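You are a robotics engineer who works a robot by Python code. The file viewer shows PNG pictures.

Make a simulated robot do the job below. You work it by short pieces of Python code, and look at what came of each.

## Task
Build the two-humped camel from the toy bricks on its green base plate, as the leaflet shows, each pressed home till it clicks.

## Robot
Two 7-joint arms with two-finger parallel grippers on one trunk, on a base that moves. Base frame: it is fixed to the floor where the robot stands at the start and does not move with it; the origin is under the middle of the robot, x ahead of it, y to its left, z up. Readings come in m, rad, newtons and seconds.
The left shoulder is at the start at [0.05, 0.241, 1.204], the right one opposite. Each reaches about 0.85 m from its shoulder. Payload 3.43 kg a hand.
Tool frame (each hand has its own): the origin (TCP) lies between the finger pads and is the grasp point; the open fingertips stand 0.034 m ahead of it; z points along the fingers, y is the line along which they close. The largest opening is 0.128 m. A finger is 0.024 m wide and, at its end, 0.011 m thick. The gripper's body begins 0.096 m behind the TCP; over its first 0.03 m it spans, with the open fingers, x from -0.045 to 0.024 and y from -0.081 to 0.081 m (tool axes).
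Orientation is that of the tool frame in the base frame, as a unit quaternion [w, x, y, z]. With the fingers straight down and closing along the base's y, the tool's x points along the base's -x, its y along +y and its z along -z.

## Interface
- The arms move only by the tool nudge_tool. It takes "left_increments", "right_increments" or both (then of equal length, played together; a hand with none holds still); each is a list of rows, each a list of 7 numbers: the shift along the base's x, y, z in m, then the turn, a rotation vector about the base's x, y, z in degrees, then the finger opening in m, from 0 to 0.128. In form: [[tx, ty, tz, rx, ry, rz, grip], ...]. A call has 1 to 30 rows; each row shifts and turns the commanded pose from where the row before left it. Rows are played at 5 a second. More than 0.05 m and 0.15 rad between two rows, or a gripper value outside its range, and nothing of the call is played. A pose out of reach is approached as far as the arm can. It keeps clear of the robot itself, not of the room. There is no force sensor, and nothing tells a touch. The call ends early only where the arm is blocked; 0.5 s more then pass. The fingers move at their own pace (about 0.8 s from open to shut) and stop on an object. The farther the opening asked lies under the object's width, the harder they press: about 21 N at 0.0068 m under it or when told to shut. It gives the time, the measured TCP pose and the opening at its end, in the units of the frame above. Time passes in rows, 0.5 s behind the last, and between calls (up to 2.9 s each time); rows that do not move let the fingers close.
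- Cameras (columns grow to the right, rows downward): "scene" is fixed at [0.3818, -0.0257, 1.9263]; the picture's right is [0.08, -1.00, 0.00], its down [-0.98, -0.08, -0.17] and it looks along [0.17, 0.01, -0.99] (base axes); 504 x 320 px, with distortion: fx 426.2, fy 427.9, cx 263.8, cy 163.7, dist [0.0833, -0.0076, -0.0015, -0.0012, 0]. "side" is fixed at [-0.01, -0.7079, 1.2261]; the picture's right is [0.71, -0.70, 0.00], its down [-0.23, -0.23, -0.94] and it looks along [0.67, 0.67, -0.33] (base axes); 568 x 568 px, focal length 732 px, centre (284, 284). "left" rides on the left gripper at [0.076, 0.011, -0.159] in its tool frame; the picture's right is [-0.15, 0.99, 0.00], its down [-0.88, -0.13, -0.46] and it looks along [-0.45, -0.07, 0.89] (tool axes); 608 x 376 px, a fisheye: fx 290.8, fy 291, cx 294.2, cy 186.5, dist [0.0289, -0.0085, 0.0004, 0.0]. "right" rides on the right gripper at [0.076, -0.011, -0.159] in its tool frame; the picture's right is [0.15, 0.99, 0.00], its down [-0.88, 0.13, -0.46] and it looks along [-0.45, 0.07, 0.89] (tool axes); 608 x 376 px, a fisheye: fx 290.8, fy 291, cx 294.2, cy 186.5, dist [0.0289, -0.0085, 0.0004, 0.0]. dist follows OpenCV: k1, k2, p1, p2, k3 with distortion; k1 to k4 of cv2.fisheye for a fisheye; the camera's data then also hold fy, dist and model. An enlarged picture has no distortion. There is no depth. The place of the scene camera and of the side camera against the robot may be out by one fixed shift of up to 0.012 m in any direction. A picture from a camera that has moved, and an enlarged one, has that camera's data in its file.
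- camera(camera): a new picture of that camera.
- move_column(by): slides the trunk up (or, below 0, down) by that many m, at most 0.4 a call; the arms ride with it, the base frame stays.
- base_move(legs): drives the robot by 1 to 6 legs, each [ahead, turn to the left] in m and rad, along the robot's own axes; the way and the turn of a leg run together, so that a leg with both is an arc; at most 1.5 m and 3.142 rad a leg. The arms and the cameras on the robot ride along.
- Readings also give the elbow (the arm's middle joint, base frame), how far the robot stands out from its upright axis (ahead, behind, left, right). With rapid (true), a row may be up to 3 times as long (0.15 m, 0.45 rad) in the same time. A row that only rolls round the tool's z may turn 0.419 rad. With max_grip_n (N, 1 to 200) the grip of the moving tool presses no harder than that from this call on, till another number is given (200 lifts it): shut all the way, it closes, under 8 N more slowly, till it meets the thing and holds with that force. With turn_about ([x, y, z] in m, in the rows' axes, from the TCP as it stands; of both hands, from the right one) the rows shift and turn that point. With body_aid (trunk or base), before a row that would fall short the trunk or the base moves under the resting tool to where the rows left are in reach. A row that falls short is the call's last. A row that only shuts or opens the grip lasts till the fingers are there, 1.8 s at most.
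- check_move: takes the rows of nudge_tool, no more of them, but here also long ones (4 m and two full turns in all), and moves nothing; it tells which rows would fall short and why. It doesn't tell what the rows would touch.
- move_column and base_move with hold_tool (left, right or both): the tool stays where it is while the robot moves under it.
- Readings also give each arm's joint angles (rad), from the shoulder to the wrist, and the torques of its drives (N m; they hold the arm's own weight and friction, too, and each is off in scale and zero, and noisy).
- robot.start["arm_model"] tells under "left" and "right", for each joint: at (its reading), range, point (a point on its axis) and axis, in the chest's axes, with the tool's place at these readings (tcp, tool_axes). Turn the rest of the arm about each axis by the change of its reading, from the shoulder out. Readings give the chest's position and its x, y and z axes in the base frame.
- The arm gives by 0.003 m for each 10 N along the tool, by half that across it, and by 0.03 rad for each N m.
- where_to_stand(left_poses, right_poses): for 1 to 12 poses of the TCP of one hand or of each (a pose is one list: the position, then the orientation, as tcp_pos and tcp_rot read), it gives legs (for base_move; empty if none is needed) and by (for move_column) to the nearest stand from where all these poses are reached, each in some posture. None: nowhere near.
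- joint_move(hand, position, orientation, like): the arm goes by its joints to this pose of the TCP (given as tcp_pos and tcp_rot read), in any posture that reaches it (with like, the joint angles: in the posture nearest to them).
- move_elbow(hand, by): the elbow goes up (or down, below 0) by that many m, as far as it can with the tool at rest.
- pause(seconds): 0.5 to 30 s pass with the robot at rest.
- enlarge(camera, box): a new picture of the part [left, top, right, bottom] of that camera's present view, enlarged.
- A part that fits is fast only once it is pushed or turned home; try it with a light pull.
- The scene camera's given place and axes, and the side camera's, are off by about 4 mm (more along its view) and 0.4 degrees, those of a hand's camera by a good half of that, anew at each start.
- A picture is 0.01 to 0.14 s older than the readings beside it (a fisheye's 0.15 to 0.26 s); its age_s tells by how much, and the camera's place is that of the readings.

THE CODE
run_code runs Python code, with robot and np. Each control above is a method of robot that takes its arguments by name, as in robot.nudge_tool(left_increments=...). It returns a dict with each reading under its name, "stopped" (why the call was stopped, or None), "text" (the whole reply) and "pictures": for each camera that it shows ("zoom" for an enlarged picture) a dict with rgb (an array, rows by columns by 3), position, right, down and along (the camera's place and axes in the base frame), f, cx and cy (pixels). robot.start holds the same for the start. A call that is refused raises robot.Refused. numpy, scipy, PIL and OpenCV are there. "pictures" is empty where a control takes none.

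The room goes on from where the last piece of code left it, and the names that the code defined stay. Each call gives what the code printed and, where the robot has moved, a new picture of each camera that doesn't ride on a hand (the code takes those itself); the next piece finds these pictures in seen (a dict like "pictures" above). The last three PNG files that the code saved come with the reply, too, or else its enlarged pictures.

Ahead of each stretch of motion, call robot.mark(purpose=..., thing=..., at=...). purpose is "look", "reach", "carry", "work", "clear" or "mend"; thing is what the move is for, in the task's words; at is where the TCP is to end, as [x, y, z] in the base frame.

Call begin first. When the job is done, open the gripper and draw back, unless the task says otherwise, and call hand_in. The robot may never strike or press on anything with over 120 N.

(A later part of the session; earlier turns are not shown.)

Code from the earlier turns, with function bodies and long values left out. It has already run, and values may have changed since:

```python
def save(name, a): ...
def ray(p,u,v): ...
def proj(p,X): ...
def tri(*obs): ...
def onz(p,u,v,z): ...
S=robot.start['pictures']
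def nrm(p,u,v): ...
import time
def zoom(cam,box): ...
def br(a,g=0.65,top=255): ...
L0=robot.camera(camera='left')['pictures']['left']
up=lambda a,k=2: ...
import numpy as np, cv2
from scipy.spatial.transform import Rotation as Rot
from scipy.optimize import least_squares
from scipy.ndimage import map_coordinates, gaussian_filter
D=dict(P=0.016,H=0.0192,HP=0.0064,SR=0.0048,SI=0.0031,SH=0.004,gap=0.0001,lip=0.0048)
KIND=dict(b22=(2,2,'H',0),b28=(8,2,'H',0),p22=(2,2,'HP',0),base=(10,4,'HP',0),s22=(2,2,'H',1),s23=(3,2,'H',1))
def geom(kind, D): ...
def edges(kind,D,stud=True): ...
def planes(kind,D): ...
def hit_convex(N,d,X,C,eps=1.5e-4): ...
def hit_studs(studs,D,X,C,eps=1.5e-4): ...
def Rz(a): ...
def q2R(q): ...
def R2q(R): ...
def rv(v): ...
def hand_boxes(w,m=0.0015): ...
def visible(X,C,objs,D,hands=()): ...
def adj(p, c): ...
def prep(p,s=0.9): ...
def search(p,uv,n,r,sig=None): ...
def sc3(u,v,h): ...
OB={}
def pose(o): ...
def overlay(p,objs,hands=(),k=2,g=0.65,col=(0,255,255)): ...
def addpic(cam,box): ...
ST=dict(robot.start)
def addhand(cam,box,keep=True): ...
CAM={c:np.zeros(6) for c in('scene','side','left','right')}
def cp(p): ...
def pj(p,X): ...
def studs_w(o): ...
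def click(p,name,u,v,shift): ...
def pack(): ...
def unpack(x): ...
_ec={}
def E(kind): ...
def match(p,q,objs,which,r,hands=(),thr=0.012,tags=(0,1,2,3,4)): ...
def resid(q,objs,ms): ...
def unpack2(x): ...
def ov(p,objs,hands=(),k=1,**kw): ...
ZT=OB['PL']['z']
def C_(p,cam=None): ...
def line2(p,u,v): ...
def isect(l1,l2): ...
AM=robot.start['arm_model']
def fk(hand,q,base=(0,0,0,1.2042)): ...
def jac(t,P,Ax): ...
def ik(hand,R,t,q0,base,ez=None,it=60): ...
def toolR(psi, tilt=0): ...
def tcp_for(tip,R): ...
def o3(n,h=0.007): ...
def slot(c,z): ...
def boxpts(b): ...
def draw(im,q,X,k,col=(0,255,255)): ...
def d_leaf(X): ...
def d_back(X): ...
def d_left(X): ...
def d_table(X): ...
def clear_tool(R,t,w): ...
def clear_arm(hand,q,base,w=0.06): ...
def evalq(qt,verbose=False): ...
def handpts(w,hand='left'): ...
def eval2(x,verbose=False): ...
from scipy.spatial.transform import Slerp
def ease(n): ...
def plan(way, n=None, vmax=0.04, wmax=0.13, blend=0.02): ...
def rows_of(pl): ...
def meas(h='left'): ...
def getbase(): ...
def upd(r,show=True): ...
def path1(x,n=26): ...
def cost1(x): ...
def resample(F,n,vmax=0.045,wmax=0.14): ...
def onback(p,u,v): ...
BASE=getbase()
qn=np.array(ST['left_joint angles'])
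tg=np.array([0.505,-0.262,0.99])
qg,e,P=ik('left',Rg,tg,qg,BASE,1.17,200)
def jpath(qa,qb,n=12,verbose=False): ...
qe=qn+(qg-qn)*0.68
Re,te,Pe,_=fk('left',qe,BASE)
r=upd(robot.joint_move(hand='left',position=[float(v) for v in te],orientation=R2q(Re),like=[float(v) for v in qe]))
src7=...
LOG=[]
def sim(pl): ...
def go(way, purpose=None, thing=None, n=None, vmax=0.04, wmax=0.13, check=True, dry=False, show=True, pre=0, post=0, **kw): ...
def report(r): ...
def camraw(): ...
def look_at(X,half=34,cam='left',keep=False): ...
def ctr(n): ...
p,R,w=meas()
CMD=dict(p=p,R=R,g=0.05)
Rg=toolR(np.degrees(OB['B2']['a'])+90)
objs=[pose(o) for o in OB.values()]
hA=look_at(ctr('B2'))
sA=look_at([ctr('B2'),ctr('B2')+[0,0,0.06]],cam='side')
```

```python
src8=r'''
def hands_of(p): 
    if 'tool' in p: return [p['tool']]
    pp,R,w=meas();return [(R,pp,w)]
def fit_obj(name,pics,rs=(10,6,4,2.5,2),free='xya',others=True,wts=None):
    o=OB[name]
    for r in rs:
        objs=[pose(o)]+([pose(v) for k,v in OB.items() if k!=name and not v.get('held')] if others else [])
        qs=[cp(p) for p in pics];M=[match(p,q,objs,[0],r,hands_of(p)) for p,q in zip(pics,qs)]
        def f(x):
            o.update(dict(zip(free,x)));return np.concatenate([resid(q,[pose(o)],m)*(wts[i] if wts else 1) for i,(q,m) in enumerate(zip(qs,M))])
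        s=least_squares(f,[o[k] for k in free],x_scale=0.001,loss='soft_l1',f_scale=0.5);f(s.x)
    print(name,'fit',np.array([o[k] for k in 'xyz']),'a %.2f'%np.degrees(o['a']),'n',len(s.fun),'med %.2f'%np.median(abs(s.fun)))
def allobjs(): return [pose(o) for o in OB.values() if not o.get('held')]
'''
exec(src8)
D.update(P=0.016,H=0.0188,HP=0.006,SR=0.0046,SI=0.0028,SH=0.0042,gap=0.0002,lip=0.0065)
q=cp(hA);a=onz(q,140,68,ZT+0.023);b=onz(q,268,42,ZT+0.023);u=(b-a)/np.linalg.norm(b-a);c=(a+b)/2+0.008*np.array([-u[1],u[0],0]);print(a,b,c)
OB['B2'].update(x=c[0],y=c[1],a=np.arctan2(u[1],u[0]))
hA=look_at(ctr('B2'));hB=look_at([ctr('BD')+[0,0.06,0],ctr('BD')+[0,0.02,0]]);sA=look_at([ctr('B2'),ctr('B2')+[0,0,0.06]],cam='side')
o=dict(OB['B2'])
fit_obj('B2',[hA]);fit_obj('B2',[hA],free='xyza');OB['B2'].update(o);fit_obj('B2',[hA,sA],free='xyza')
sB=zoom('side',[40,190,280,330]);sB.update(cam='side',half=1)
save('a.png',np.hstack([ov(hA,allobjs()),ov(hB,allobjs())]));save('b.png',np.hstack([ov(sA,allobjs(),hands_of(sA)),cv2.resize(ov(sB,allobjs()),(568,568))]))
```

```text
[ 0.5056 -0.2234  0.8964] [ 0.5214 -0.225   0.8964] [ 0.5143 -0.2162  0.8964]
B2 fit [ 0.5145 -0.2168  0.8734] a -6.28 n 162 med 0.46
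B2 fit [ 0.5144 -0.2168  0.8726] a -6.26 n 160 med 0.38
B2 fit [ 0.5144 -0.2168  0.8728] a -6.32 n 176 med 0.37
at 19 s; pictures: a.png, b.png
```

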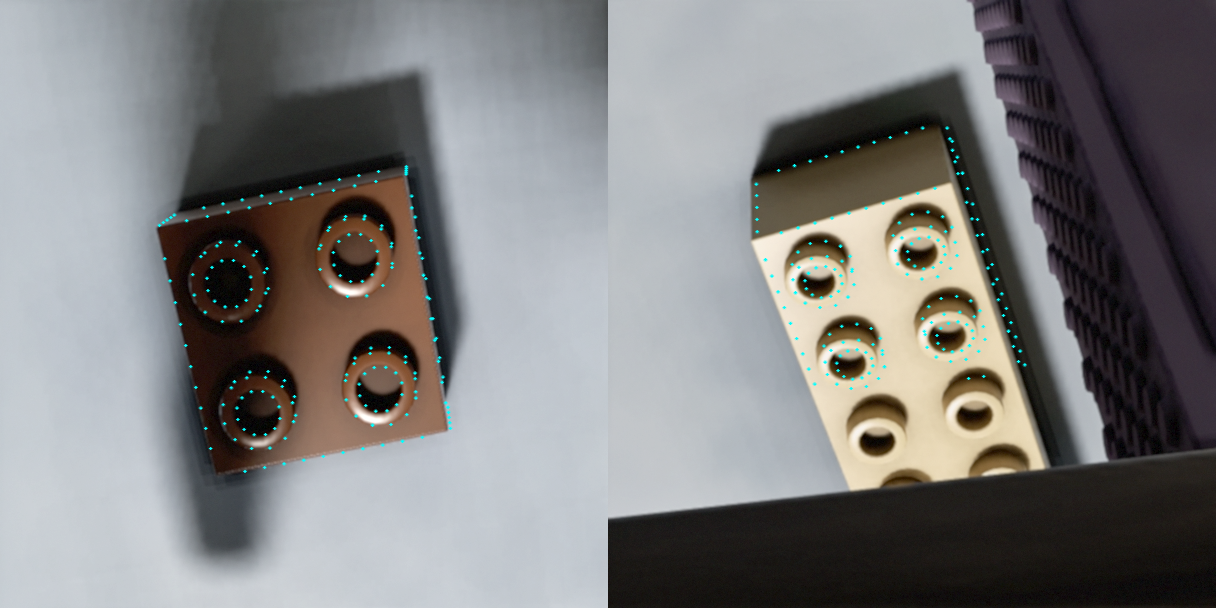

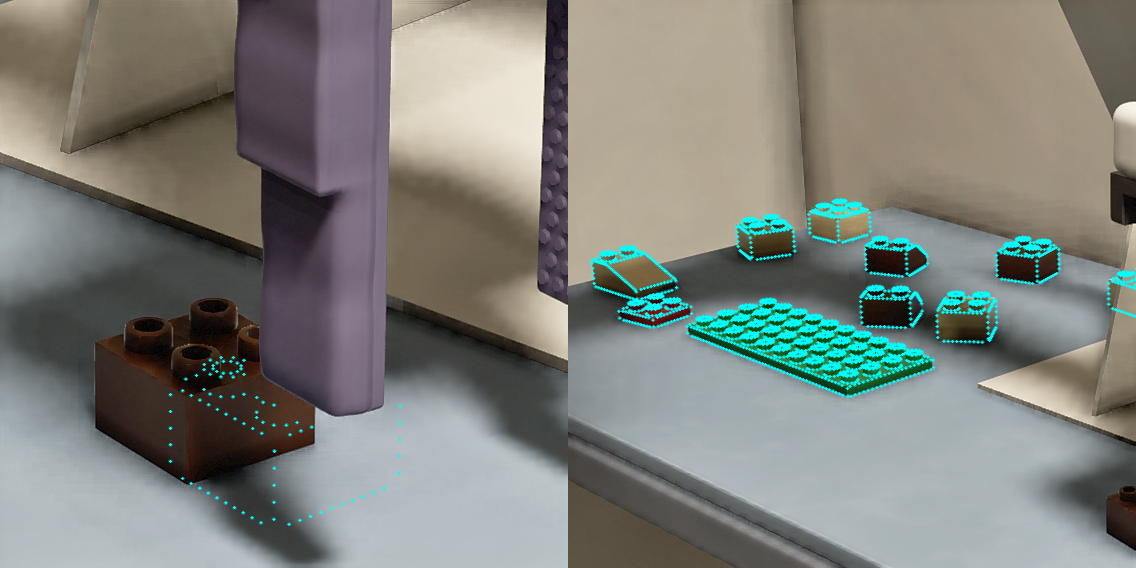

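```python
print(hA['age_s'],sA['age_s'],onz(cp(sA),190,480,ZT),onz(cp(sA),96,427,ZT))
r=upd(robot.pause(seconds=1.0));report(r)
s1=robot.camera(camera='side')['pictures']['side'];c1=camraw()
save('a.png',up(br(c1['rgb'])));save('b.png',s1['rgb'])
```

```text
0.173 0.047 [ 0.4998 -0.2054  0.8734] [ 0.5031 -0.1755  0.8734]
t 20.0 stop None tcp [0.5144, -0.2626, 0.9483] w 0.0549 q [1.557, 0.419, -1.611, 1.691, 1.553, -1.527, -0.108] elbow [0.5078, 0.0395, 1.1951] chest [0.0686, -0.1773, 1.2037]
t 20.0 stop None tcp [ 0.5144 -0.2626  0.9483] err mm [-0.1  0.4  0.9] rot deg [ 0.17  0.15 -0.02] w 0.0549 
   q [1.557, 0.419, -1.611, 1.691, 1.553, -1.527, -0.108] tq [14.75, 0.08, 6.55, 0.47, 0.03, -0.05, 0.02] elbow [0.5078, 0.0395, 1.1951] chest z 1.2037
at 20 s; pictures: scene, side, a.png, b.png
```

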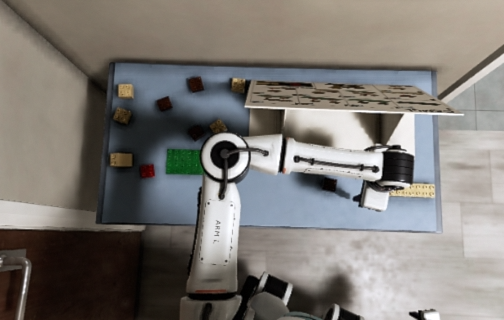

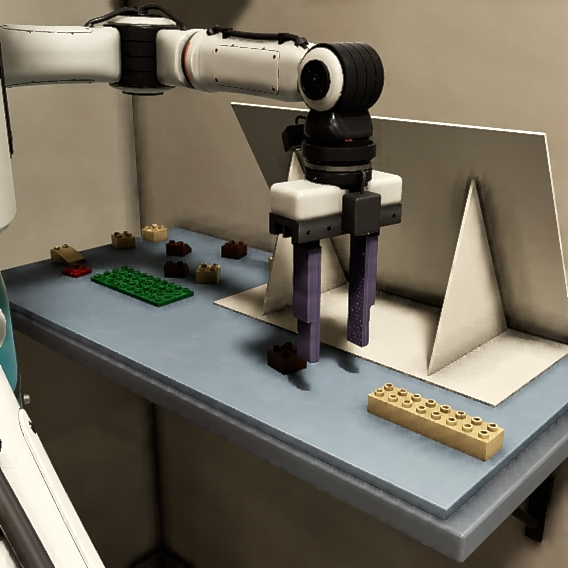

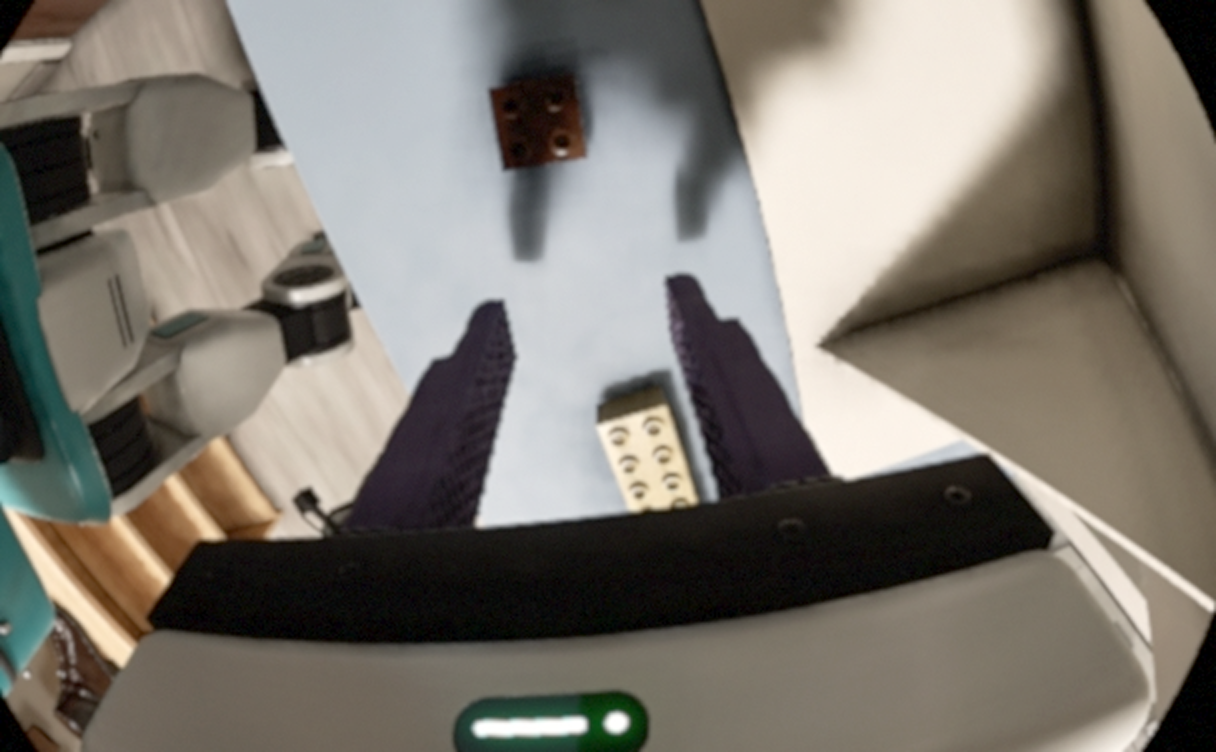

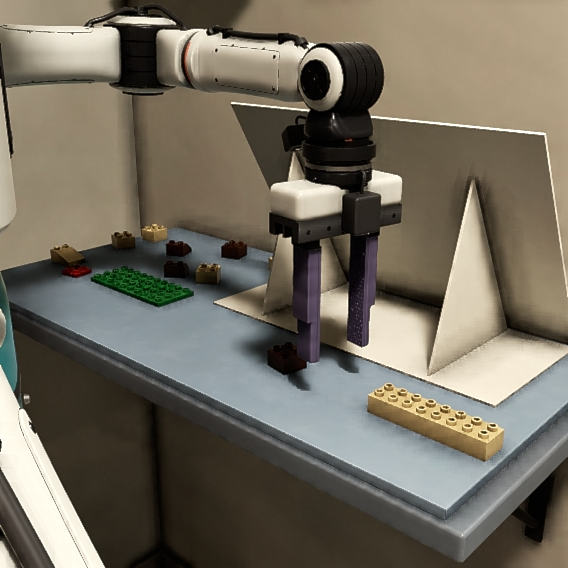

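```python
q=cp(c1);a=onz(q,519/2,150/2,ZT+0.023);b=onz(q,561/2,142/2,ZT+0.023);u=(b-a)/np.linalg.norm(b-a);c=(a+b)/2+0.008*np.array([-u[1],u[0],0]);print(c)
OB['B2'].update(x=c[0],y=c[1],z=ZT,a=np.radians(-5))
hA=look_at(ctr('B2'));sA=look_at([ctr('B2'),ctr('B2')+[0,0,0.06]],cam='side')
fit_obj('B2',[hA],free='xyza');fit_obj('B2',[sA],rs=(4,3,2));fit_obj('B2',[hA,sA],rs=(4,3,2),free='xyza')
pp,R,w=meas();FT=np.vstack([boxpts((-0.012,0.012,s*w/2,s*(w/2+0.011),-0.012,0.034)) for s in(1,-1)])@R.T+pp
hF=look_at(pp+R@[0,0,0.03],half=44)
save('a.png',np.hstack([ov(hA,allobjs())[:568],ov(sA,allobjs(),hands_of(sA))]))
save('b.png',draw(up(br(hF['rgb'],0.5)).copy(),cp(hF),FT,2))
sF=look_at(FT,cam='side');save('c.png',draw(up(br(sF['rgb'],0.5)).copy(),cp(sF),FT,2))
```

```text
[ 0.5144 -0.1935  0.8964]
B2 fit [ 0.5146 -0.1935  0.8723] a -8.79 n 165 med 0.55
B2 fit [ 0.5156 -0.193   0.8723] a -7.40 n 80 med 0.47
B2 fit [ 0.5155 -0.1931  0.873 ] a -6.70 n 177 med 0.66
at 20 s; pictures: a.png, b.png, c.png
```

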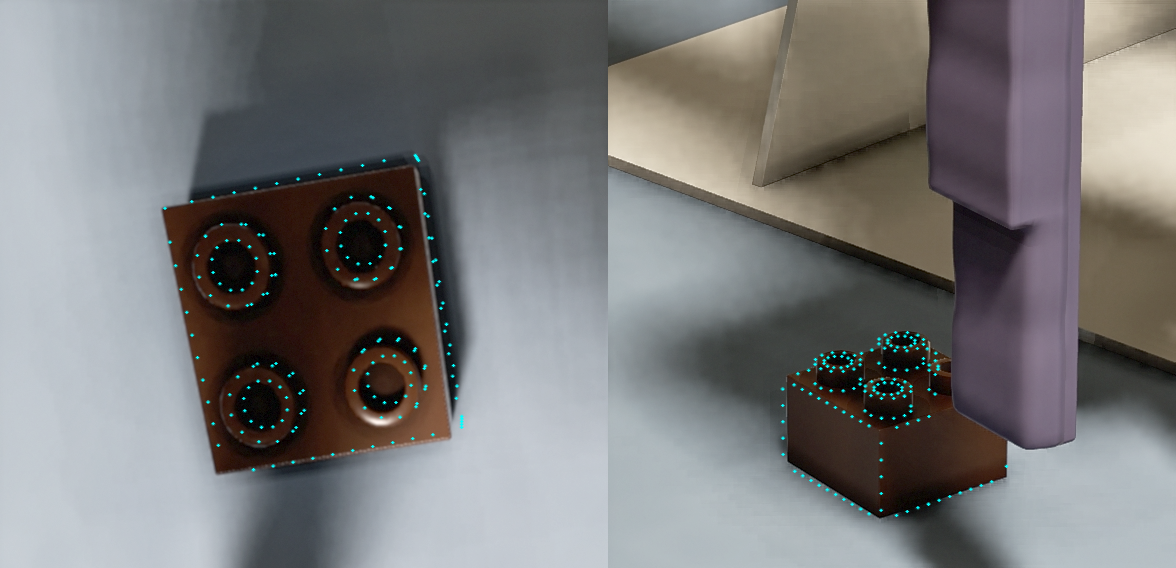

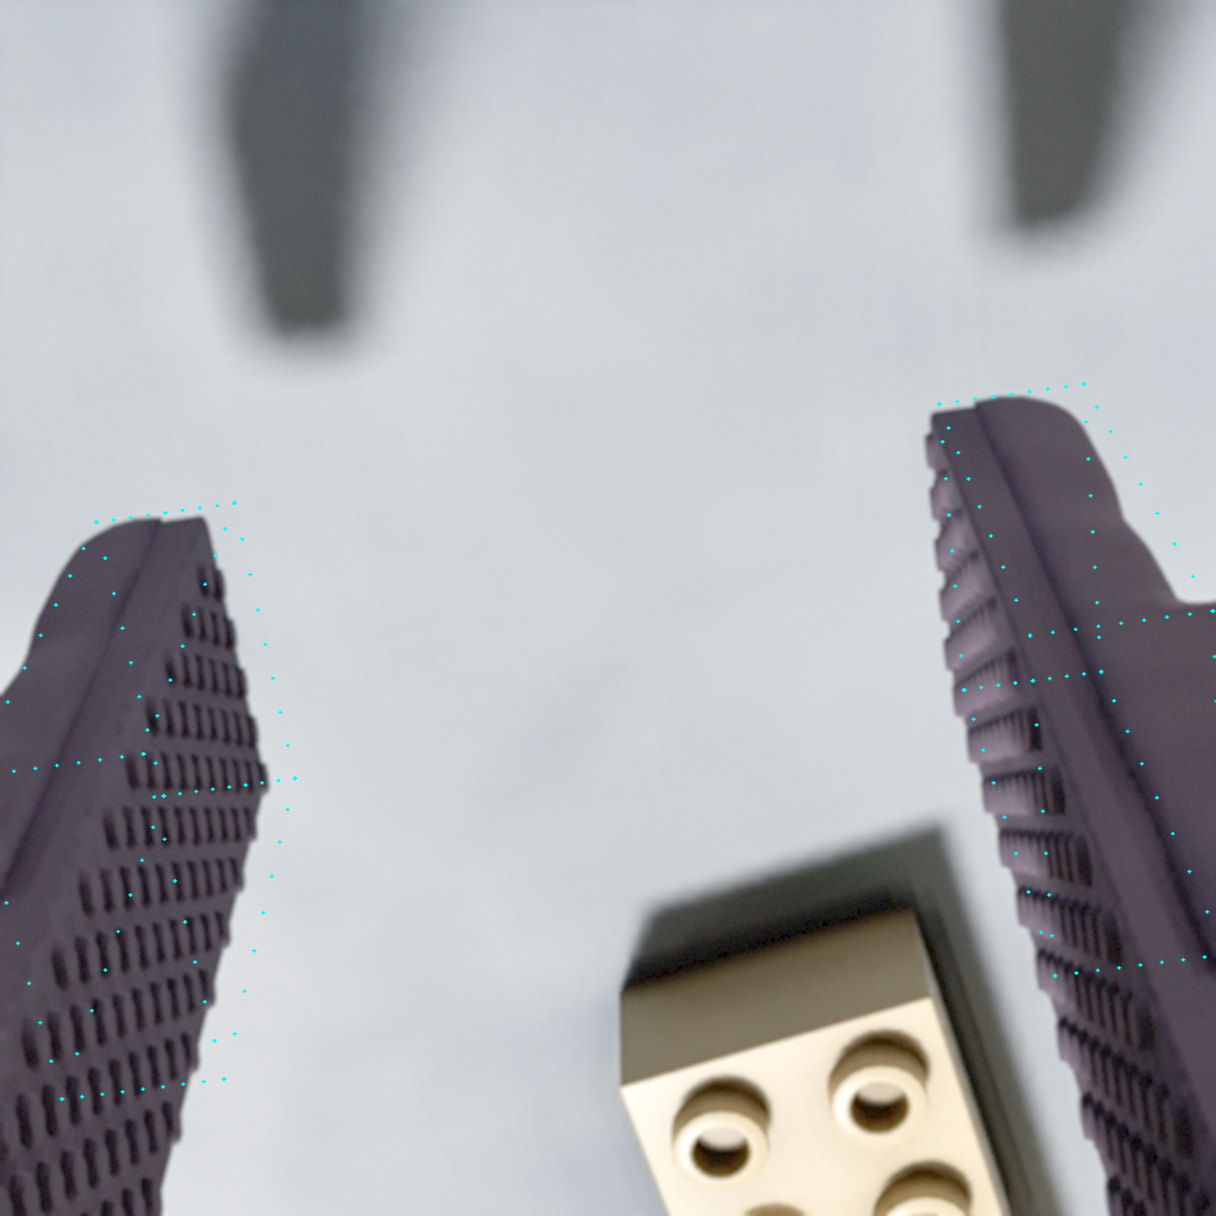

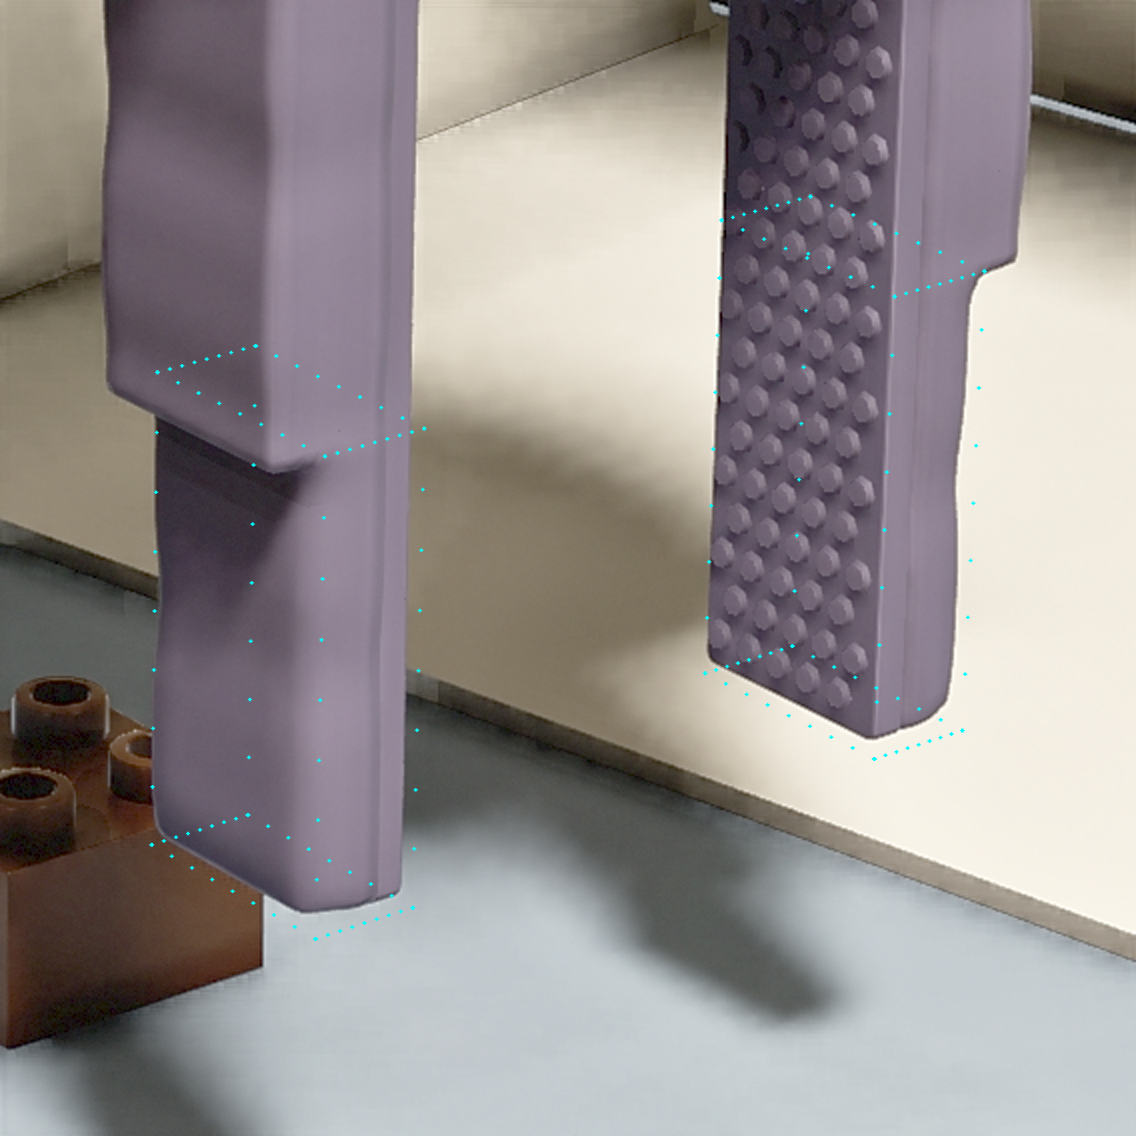

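```python
print(hF['f']);CAM['left'][4]+=9.3/hF['f']
OB['B2'].update(a=np.radians(-8.8),x=0.516,y=-0.1935);fit_obj('B2',[hA],rs=(5,3,2,2),free='xyza')
KEEP=[(hA,{'B2':dict(OB['B2'])}),(sA,{'B2':dict(OB['B2'])})]
o=OB['B2'];Rg=toolR(np.degrees(o['a'])+90);tip=np.array([o['x'],o['y'],0.8728+0.0075])
go([(tcp_for(tip+[-0.001,-0.008,0.022],Rg),Rg,0.052),(tcp_for(tip,Rg),Rg,0.048)],'reach','first brown foot brick',vmax=0.025)
def grip(g,purpose=None,thing=None,**kw):
    if purpose: robot.mark(purpose=purpose,thing=thing,at=[float(v) for v in CMD['p']])
    r=upd(robot.nudge_tool(left_increments=[[0.]*6+[g]],**kw),show=False);CMD['g']=g;report(r)
hA=look_at(ctr('B2'));o0=dict(OB['B2']);fit_obj('B2',[hA],rs=(5,3,2,2),free='xyza')
if np.hypot(o['x']-o0['x'],o['y']-o0['y'])<0.003: grip(0.0)
hG=look_at(ctr('B2'));sG=look_at([ctr('B2'),ctr('B2')+[0,0,0.03]],cam='side')
fit_obj('B2',[hG],rs=(8,5,3,2,2),free='xyza')
save('a.png',np.hstack([ov(hA,allobjs()),ov(hG,allobjs())]));save('b.png',np.hstack([br(sG['rgb'],0.5),ov(sG,allobjs(),hands_of(sG))]))
```

```text
1294.8
B2 fit [ 0.5159 -0.1939  0.8712] a -8.66 n 154 med 0.50
6 rows; clear leaf/back/left/table [0.0393 0.2409 0.2937 0.0063] ik 0.000 [ 1.5   0.64 -1.66  1.87  1.48 -1.46 -0.14] [0.4982 0.1044 1.1841] every row is in reach
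t 21.9 stop None tcp [ 0.5162 -0.1945  0.915 ] err mm [ 0.3 -0.6  0.7] rot deg [ 0.15 -0.17  0.15] w 0.0525 
   q [1.522, 0.632, -1.672, 1.868, 1.492, -1.461, -0.138] tq [14.47, 0.16, 6.24, -0.02, 0.06, -0.12, 0.08] elbow [0.5035, 0.1036, 1.1871] chest z 1.2018
B2 fit [ 0.5156 -0.195   0.869 ] a -8.74 n 88 med 0.42
t 22.8 stop None tcp [ 0.5158 -0.1945  0.915 ] err mm [-0.1 -0.6  0.7] rot deg [ 0.24 -0.1   0.15] w 0.0307 
   q [1.522, 0.63, -1.672, 1.868, 1.494, -1.464, -0.136] tq [13.71, 0.21, 6.03, 0.54, 0.04, -0.05, 0.08] elbow [0.5035, 0.1036, 1.1871] chest z 1.2018
B2 fit [ 0.5156 -0.1961  0.8678] a -8.70 n 74 med 0.35
at 23 s; pictures: scene, side, a.png, b.png
```

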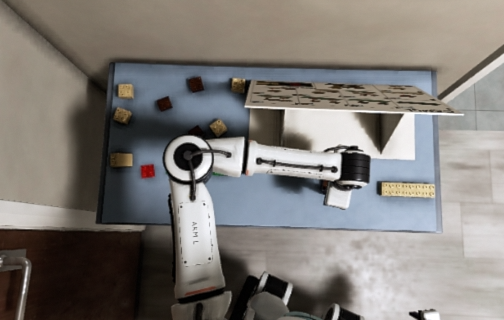

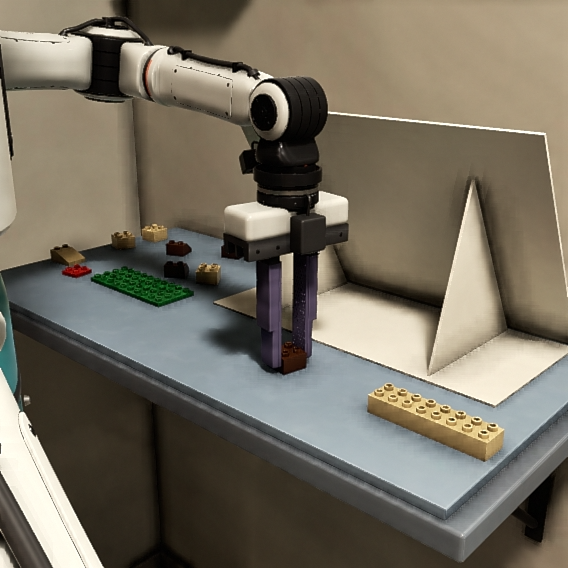

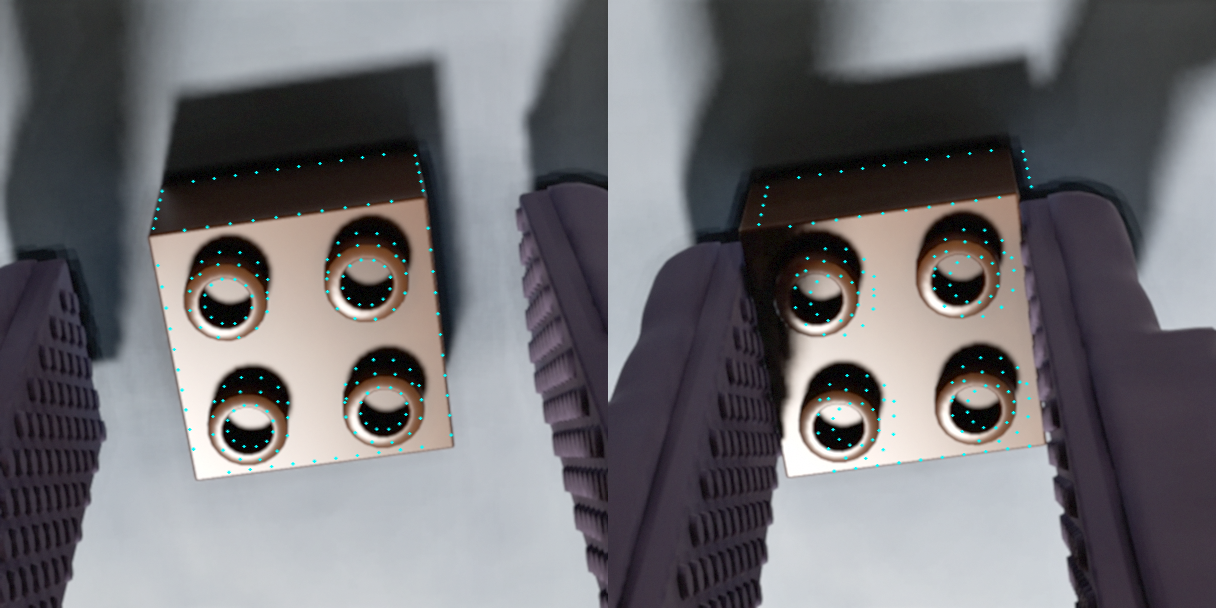

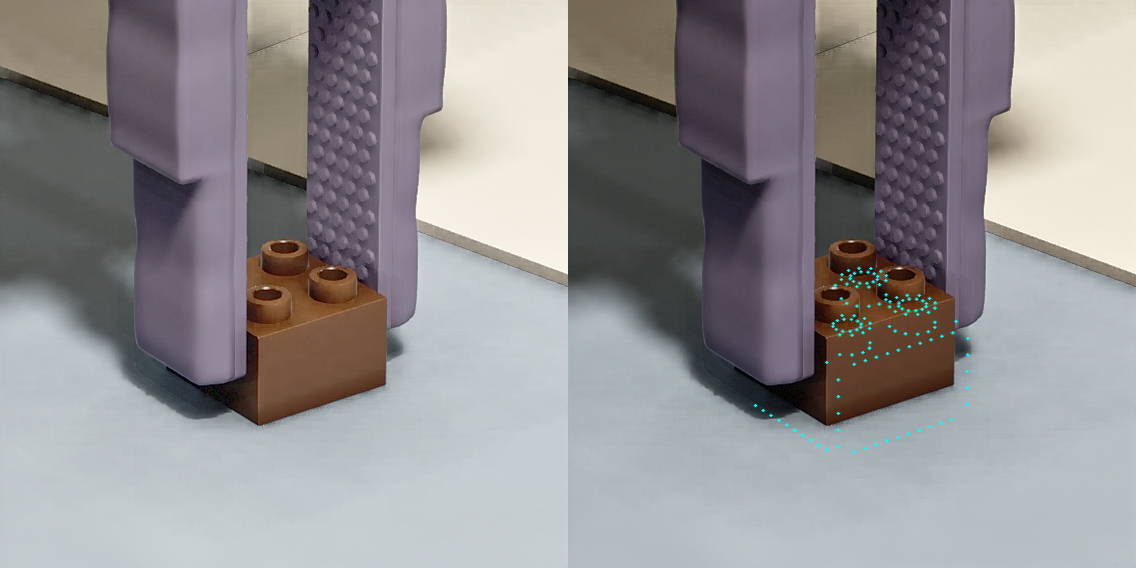

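```python
src9=r'''
from scipy.optimize import minimize
def camR(p): return np.array([p['right'],p['down'],p['along']]).T
def tens(p,s):
    k='J%.2f'%s
    if k not in p:
        a=(p['rgb'].astype(np.float32)/255+0.02)**0.5
        gx=np.stack([gaussian_filter(a[...,i],s,order=(0,1)) for i in range(3)]);gy=np.stack([gaussian_filter(a[...,i],s,order=(1,0)) for i in range(3)])
        p[k]=np.stack([(gx*gx).sum(0),(gx*gy).sum(0),(gy*gy).sum(0)])*s*s
    return p[k]
def dense(kind):
    k=('d',kind)+tuple(D.values())
    if k in _ec: return _ec[k]
    prof,b,studs=geom(kind,D);Pt=[];T=[];W=[]
    def seg(p,q,w):
        p=np.array(p);q=np.array(q);L=np.linalg.norm(q-p);n=max(2,int(L/0.0012))
        for s in (np.arange(n)+0.5)/n: Pt.append(p+(q-p)*s);T.append((q-p)/L);W.append(w)
    for i in range(len(prof)):
        p,q=prof[i],prof[(i+1)%len(prof)]
        for y in(-b,b): seg((p[0],y,p[1]),(q[0],y,q[1]),0.3 if i==0 else 1)
        seg((p[0],-b,p[1]),(p[0],b,p[1]),0.3 if i<2 else 1)
    for s in studs:
        for t in np.arange(20)*np.pi/10+0.05:
            c,sn=np.cos(t),np.sin(t)
            for r,h,w in((D['SR'],D['SH'],0.8),(D['SI'],D['SH'],0.8),(D['SR'],0,0.3)): Pt.append(s+[r*c,r*sn,h]);T.append([-sn,c,0]);W.append(w)
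    _ec[k]=(np.array(Pt),np.array(T,float),np.array(W));return _ec[k]
def hand_boxes(w,m=0.001):
    B=[]
    for s in(1,-1):
        for (z0,z1,t) in((-0.012,0.034,0.011),(-0.1,-0.012,0.017)):
            y=sorted([s*(w/2+0.0003),s*(w/2+t+m)]);B.append([0.012+m,0.012+m,y[1],-y[0],z1,-z0])
    B.append([0.0235,0.024,0.07,0.07,-0.098,0.13])
    return np.array(B)
def vis_idx(p,q,ob,others):
    kind,R,t=ob;Pt,T,W=dense(kind);X=Pt@R.T+t;Hh,Ww=p['rgb'].shape[:2];uv=pj(q,X);C=np.array(q['position'])
    idx=np.where(((X-C)@np.array(q['along'])>0.02)&(uv[:,0]>6)&(uv[:,0]<Ww-7)&(uv[:,1]>6)&(uv[:,1]<Hh-7))[0]
    if len(idx): idx=idx[visible(X[idx],C,[ob]+[o for o in others if np.linalg.norm(o[2]-t)<0.16],D,hands_of(p))]
    return idx
def score(p,q,ob,idx,s):
    if not len(idx): return 0.
    kind,R,t=ob;Pt,T,W=dense(kind);X=Pt[idx]@R.T+t;uv=pj(q,X);tt=pj(q,X+1e-4*T[idx]@R.T)-uv;tt/=np.linalg.norm(tt,axis=1)[:,None]+1e-12
    J=tens(p,s);a,b,c=[map_coordinates(J[i],[uv[:,1],uv[:,0]],order=1,mode='nearest') for i in range(3)]
    g=np.sqrt(np.maximum(a*tt[:,1]**2-2*b*tt[:,0]*tt[:,1]+c*tt[:,0]**2,0))
    return float((W[idx]*g/(g+0.04)).sum())
def fitp(fn,x0,steps,pics,others=(),grid=None,scales=(3,1.6,1.0),wts=None):
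    # fn(x)-> list of (kind,R,t); steps: natural step of each parameter; grid: half counts for a first coarse search
    x=np.array(x0,float);steps=np.array(steps,float);qs=[cp(p) for p in pics];wts=wts or [1]*len(pics)
    for si,s in enumerate(scales):
        obs=fn(x);I=[[vis_idx(p,q,ob,list(others)+[o for o in obs if o is not ob]) for ob in obs] for p,q in zip(pics,qs)]
        F=lambda y: -sum(w*score(p,q,ob,i,s) for p,q,ii,w in zip(pics,qs,I,wts) for ob,i in zip(fn(x+y*steps),ii))
        y0=np.zeros(len(x))
        if si==0 and grid is not None:
            G=np.stack(np.meshgrid(*[np.arange(-g,g+1) for g in grid],indexing='ij'),-1).reshape(-1,len(x)).astype(float)
            y0=G[np.argmin([F(y) for y in G])]
        r=minimize(F,y0,method='Nelder-Mead',options=dict(initial_simplex=np.vstack([y0,y0+np.eye(len(x))*(0.8 if si==0 else 0.4)]),xatol=0.02,fatol=0.003,maxfev=600));x=x+r.x*steps
    n=sum(w*dense(ob[0])[2][i].sum() for ii,w in zip(I,wts) for ob,i in zip(obs,ii))
    return x,-r.fun/max(n,1),n
def fit_obj(name,pics,free='xya',g=4,quiet=False,wts=None):
    o=OB[name];others=[pose(v) for k,v in OB.items() if k!=name and not v.get('held')]
    st=dict(x=0.0006,y=0.0006,z=0.0006,a=0.015 if KIND[o['kind']][0]<5 else 0.006)
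    x,sc_,n=fitp(lambda x:[pose(dict(o,**dict(zip(free,x))))],[o[k] for k in free],[st[k] for k in free],pics,others,[g if k in'xy' else (1 if k=='a' else 0) for k in free],wts=wts)
    o.update(dict(zip(free,map(float,x))))
    if not quiet: print(name,'fit',np.array([o[k] for k in 'xyz']),'a %.2f'%np.degrees(o['a']),'score %.2f n %d'%(sc_,n))
def ov(p,objs,hands=(),k=1,g=0.6,col=(0,255,255)):
    q=cp(p);im=up(br(p['rgb'],g),k).copy()
    for ob in objs:
        idx=vis_idx(p,q,ob,[o for o in objs if o is not ob])[::2]
        if len(idx):
            for u,w in (pj(q,dense(ob[0])[0][idx]@ob[1].T+ob[2])+0.5)*k-0.5: cv2.circle(im,(int(round(u*8)),int(round(w*8))),6,col,-1,cv2.LINE_AA,3)
    return im
def toolpose(p):
    R=camR(p)@MNT_R.T;U,_,Vt=np.linalg.svd(R);R=U@Vt;return R,np.array(p['position'])-R@MNT_t
def addhand(cam,box,keep=False):
    p=robot.enlarge(camera=cam, box=[float(b) for b in box])['pictures']['zoom'];p['cam']=cam;p['half']=1
    p['tool']=toolpose(p)+(ST['left_width'],);return p
'''
exec(src9)
Rt0=np.array(AM['left']['tool_axes']).T;MNT_R=Rt0.T@camR(L0);MNT_t=Rt0.T@(np.array(L0['position'])-robot.start['left_tcp_pos']);print(MNT_R,MNT_t)
for p in(hA,hG,KEEP[0][0]): print(p['tool'][1],toolpose(p)[1],np.degrees(Rot.from_matrix(toolpose(p)[0]@CMD['R'].T).as_rotvec()));p['tool']=toolpose(p)+(p['tool'][2],)
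D.update(P=0.016,H=0.019,HP=0.0062,SR=0.00465,SI=0.0031,SH=0.0043,gap=0.0001,lip=0.0065)
t0=time.time()
for p in(KEEP[0][0],hA,hG):
    OB['B2'].update(x=0.5155,y=-0.1935,z=0.872,a=np.radians(-8.7));fit_obj('B2',[p],free='xyza')
oH=dict(OB['B2']);im=ov(hG,allobjs())
OB['B2'].update(z=0.8728);fit_obj('B2',[sG],free='xya');print(time.time()-t0)
save('a.png',np.hstack([im[:568],ov(sG,allobjs())]))
```

```text
[[-0.1458 -0.8806 -0.4507]
 [ 0.9893 -0.1301 -0.066 ]
 [-0.0005 -0.4555  0.8902]] [ 0.0758  0.0105 -0.1586]
[ 0.5162 -0.1945  0.915 ] [ 0.5157 -0.1945  0.9166] [ 0.0564 -0.1313  0.0224]
[ 0.5158 -0.1945  0.915 ] [ 0.5142 -0.1946  0.9148] [ 0.3061  0.1084 -0.0014]
[ 0.5144 -0.2626  0.9483] [ 0.5143 -0.2624  0.9494] [ 0.1133  0.076  -0.0214]
B2 fit [ 0.5157 -0.1941  0.8699] a -8.85 score 0.58 n 287
B2 fit [ 0.5156 -0.1957  0.8694] a -8.91 score 0.68 n 288
B2 fit [ 0.5138 -0.1954  0.8686] a -9.14 score 0.62 n 245
B2 fit [ 0.5156 -0.1926  0.8728] a -8.77 score 0.61 n 162
1.5187366008758545
at 23 s; pictures: a.png
```

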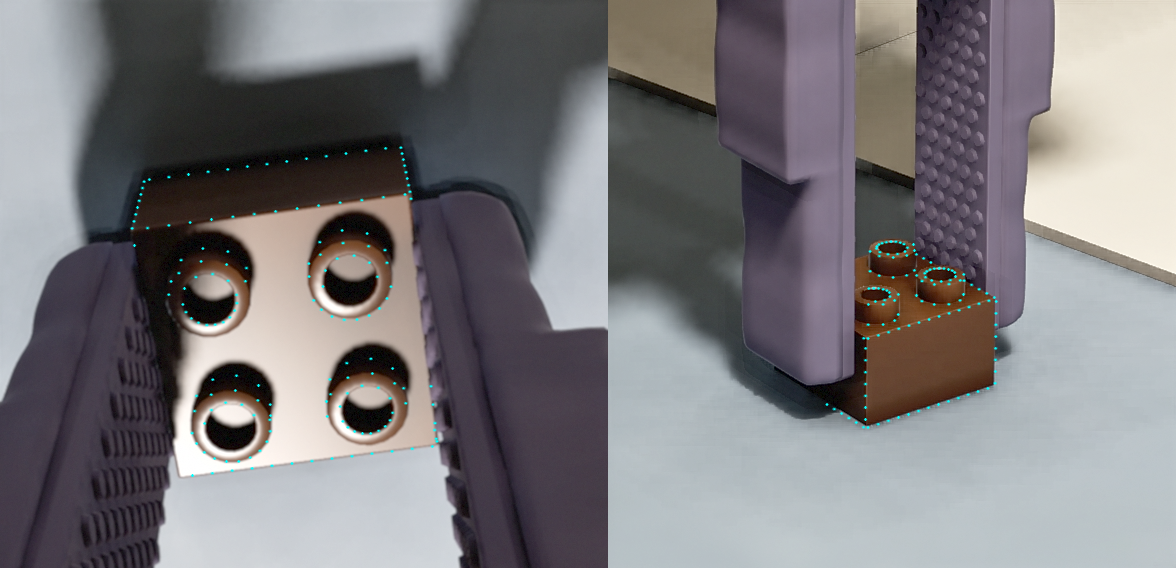

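```python
src10=r'''
def sethand(p,tool):
    R,t,w=tool;p['tool']=tool;p['right'],p['down'],p['along']=(R@MNT_R).T;p['position']=t+R@MNT_t;return p
def addhand(cam,box,keep=False):
    p=robot.enlarge(camera=cam, box=[float(b) for b in box])['pictures']['zoom'];p['cam']=cam;p['half']=1
    p['given']=(np.array(p['position']),camR(p));t,R,w=meas();return sethand(p,(R,t,w))
def camraw():
    p=robot.camera(camera='left')['pictures']['left'];p['cam']='left';t,R,w=meas();return sethand(p,(R,t,w))
def look_at(X,half=34,cam='left',keep=False):
    if cam=='left': t,R,w=meas();p=sethand(dict(L0,cam='left'),(R,t,w))
    else: p=dict(S[cam],cam=cam)
    uv=pj(cp(p),X);Hh,Ww=p['rgb'].shape[:2];c=(uv.min(0)+uv.max(0))/2
    hx=max(half*1.5,(uv[:,0].max()-uv[:,0].min())/2+10);hy=max(half,(uv[:,1].max()-uv[:,1].min())/2+10)
    if cam=='side': hx=hy=max(hx,hy)
    b=[max(0,c[0]-hx),max(0,c[1]-hy),min(Ww,c[0]+hx),min(Hh,c[1]+hy)]
    if cam=='left': return addhand('left',b,keep)
    z=zoom(cam,b);t,R,w=meas();z.update(cam=cam,half=1,tool=(R,t,w));return z
'''
exec(src10)
CAM['left'][2]=0
dz=-0.002
for c in('side','scene'): CAM[c][:3]+=camR(S[c]).T@np.array([0,0,dz])
for o in OB.values(): o['z']=0.8712
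ZT=0.8712
t,R,w=meas();sethand(hG,(R,t,w));sG['tool']=(R,t,w)
sethand(hA,(q2R(R2q(CMD['R']))@np.eye(3),np.array([0.5162,-0.1945,0.915]),0.0525))
fit_obj('B2',[hG],free='xyza');k,Rb,tb=pose(OB['B2']);HELD=dict(name='B2',R=R.T@Rb,t=R.T@(tb-t));print(HELD['t']);OB['B2']['held']=True
fit_obj('B2',[sG],free='xyza');print(R.T@(pose(OB['B2'])[2]-t))
KEEP.append((hG,dict(B2=dict(OB['B2']))))
HB_,HP_=0.0192,0.0064
def place_pose(c,level_z,psi_off=180,tilt=0,dz=0):
    # TCP pose that puts the held brick's underside centre on column c at height level_z over the mat
    Rt=toolR(np.degrees(OB['PL']['a'])+psi_off,tilt);X=slot(c,level_z+dz);return X-Rt@HELD['t'],Rt
pt,Rt=place_pose(6.5,HP_,dz=0.014)
go([(CMD['p']+[0,0.004,0.03],CMD['R'],0),(np.array([0.515,0.0,0.965]),toolR(88),0),(pt+[-0.004,-0.008,0.015],Rt,0),(pt,Rt,0)],'carry','first brown foot brick onto the base plate')
hP=look_at([slot(6.5,0.03),slot(4,0.006),slot(8.5,0.006)],half=50);sP=look_at([slot(-0.5,0),slot(9.5,0),slot(6.5,0.05)],cam='side')
save('a.png',up(br(hP['rgb'])));save('b.png',up(br(sP['rgb'])))
```

```text
B2 fit [ 0.5158 -0.1943  0.8709] a -9.07 score 0.62 n 244
[ 0.     -0.0001  0.0441]
B2 fit [ 0.5247 -0.1839  0.8652] a -9.18 score 0.63 n 134
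[0.0116 0.0071 0.0498]
11 rows; clear leaf/back/left/table [0.034  0.1954 0.095  0.0063] ik 0.000 [ 1.57  1.52 -1.67  2.01  1.53 -1.48 -0.69] [0.3348 0.3118 1.1999] every row is in reach
t 25.5 stop None tcp [0.5522 0.1034 0.9364] err mm [ 1.7 -0.7  0.7] rot deg [ 0.17 -0.16 -0.13] w 0.0307 
   q [1.527, 1.513, -1.62, 2.004, 1.529, -1.491, -0.695] tq [6.62, 1.1, 6.49, 0.32, -0.11, 0.02, 0.09] elbow [0.3342, 0.3094, 1.1965] chest z 1.2015
at 25 s; pictures: scene, side, a.png, b.png
```

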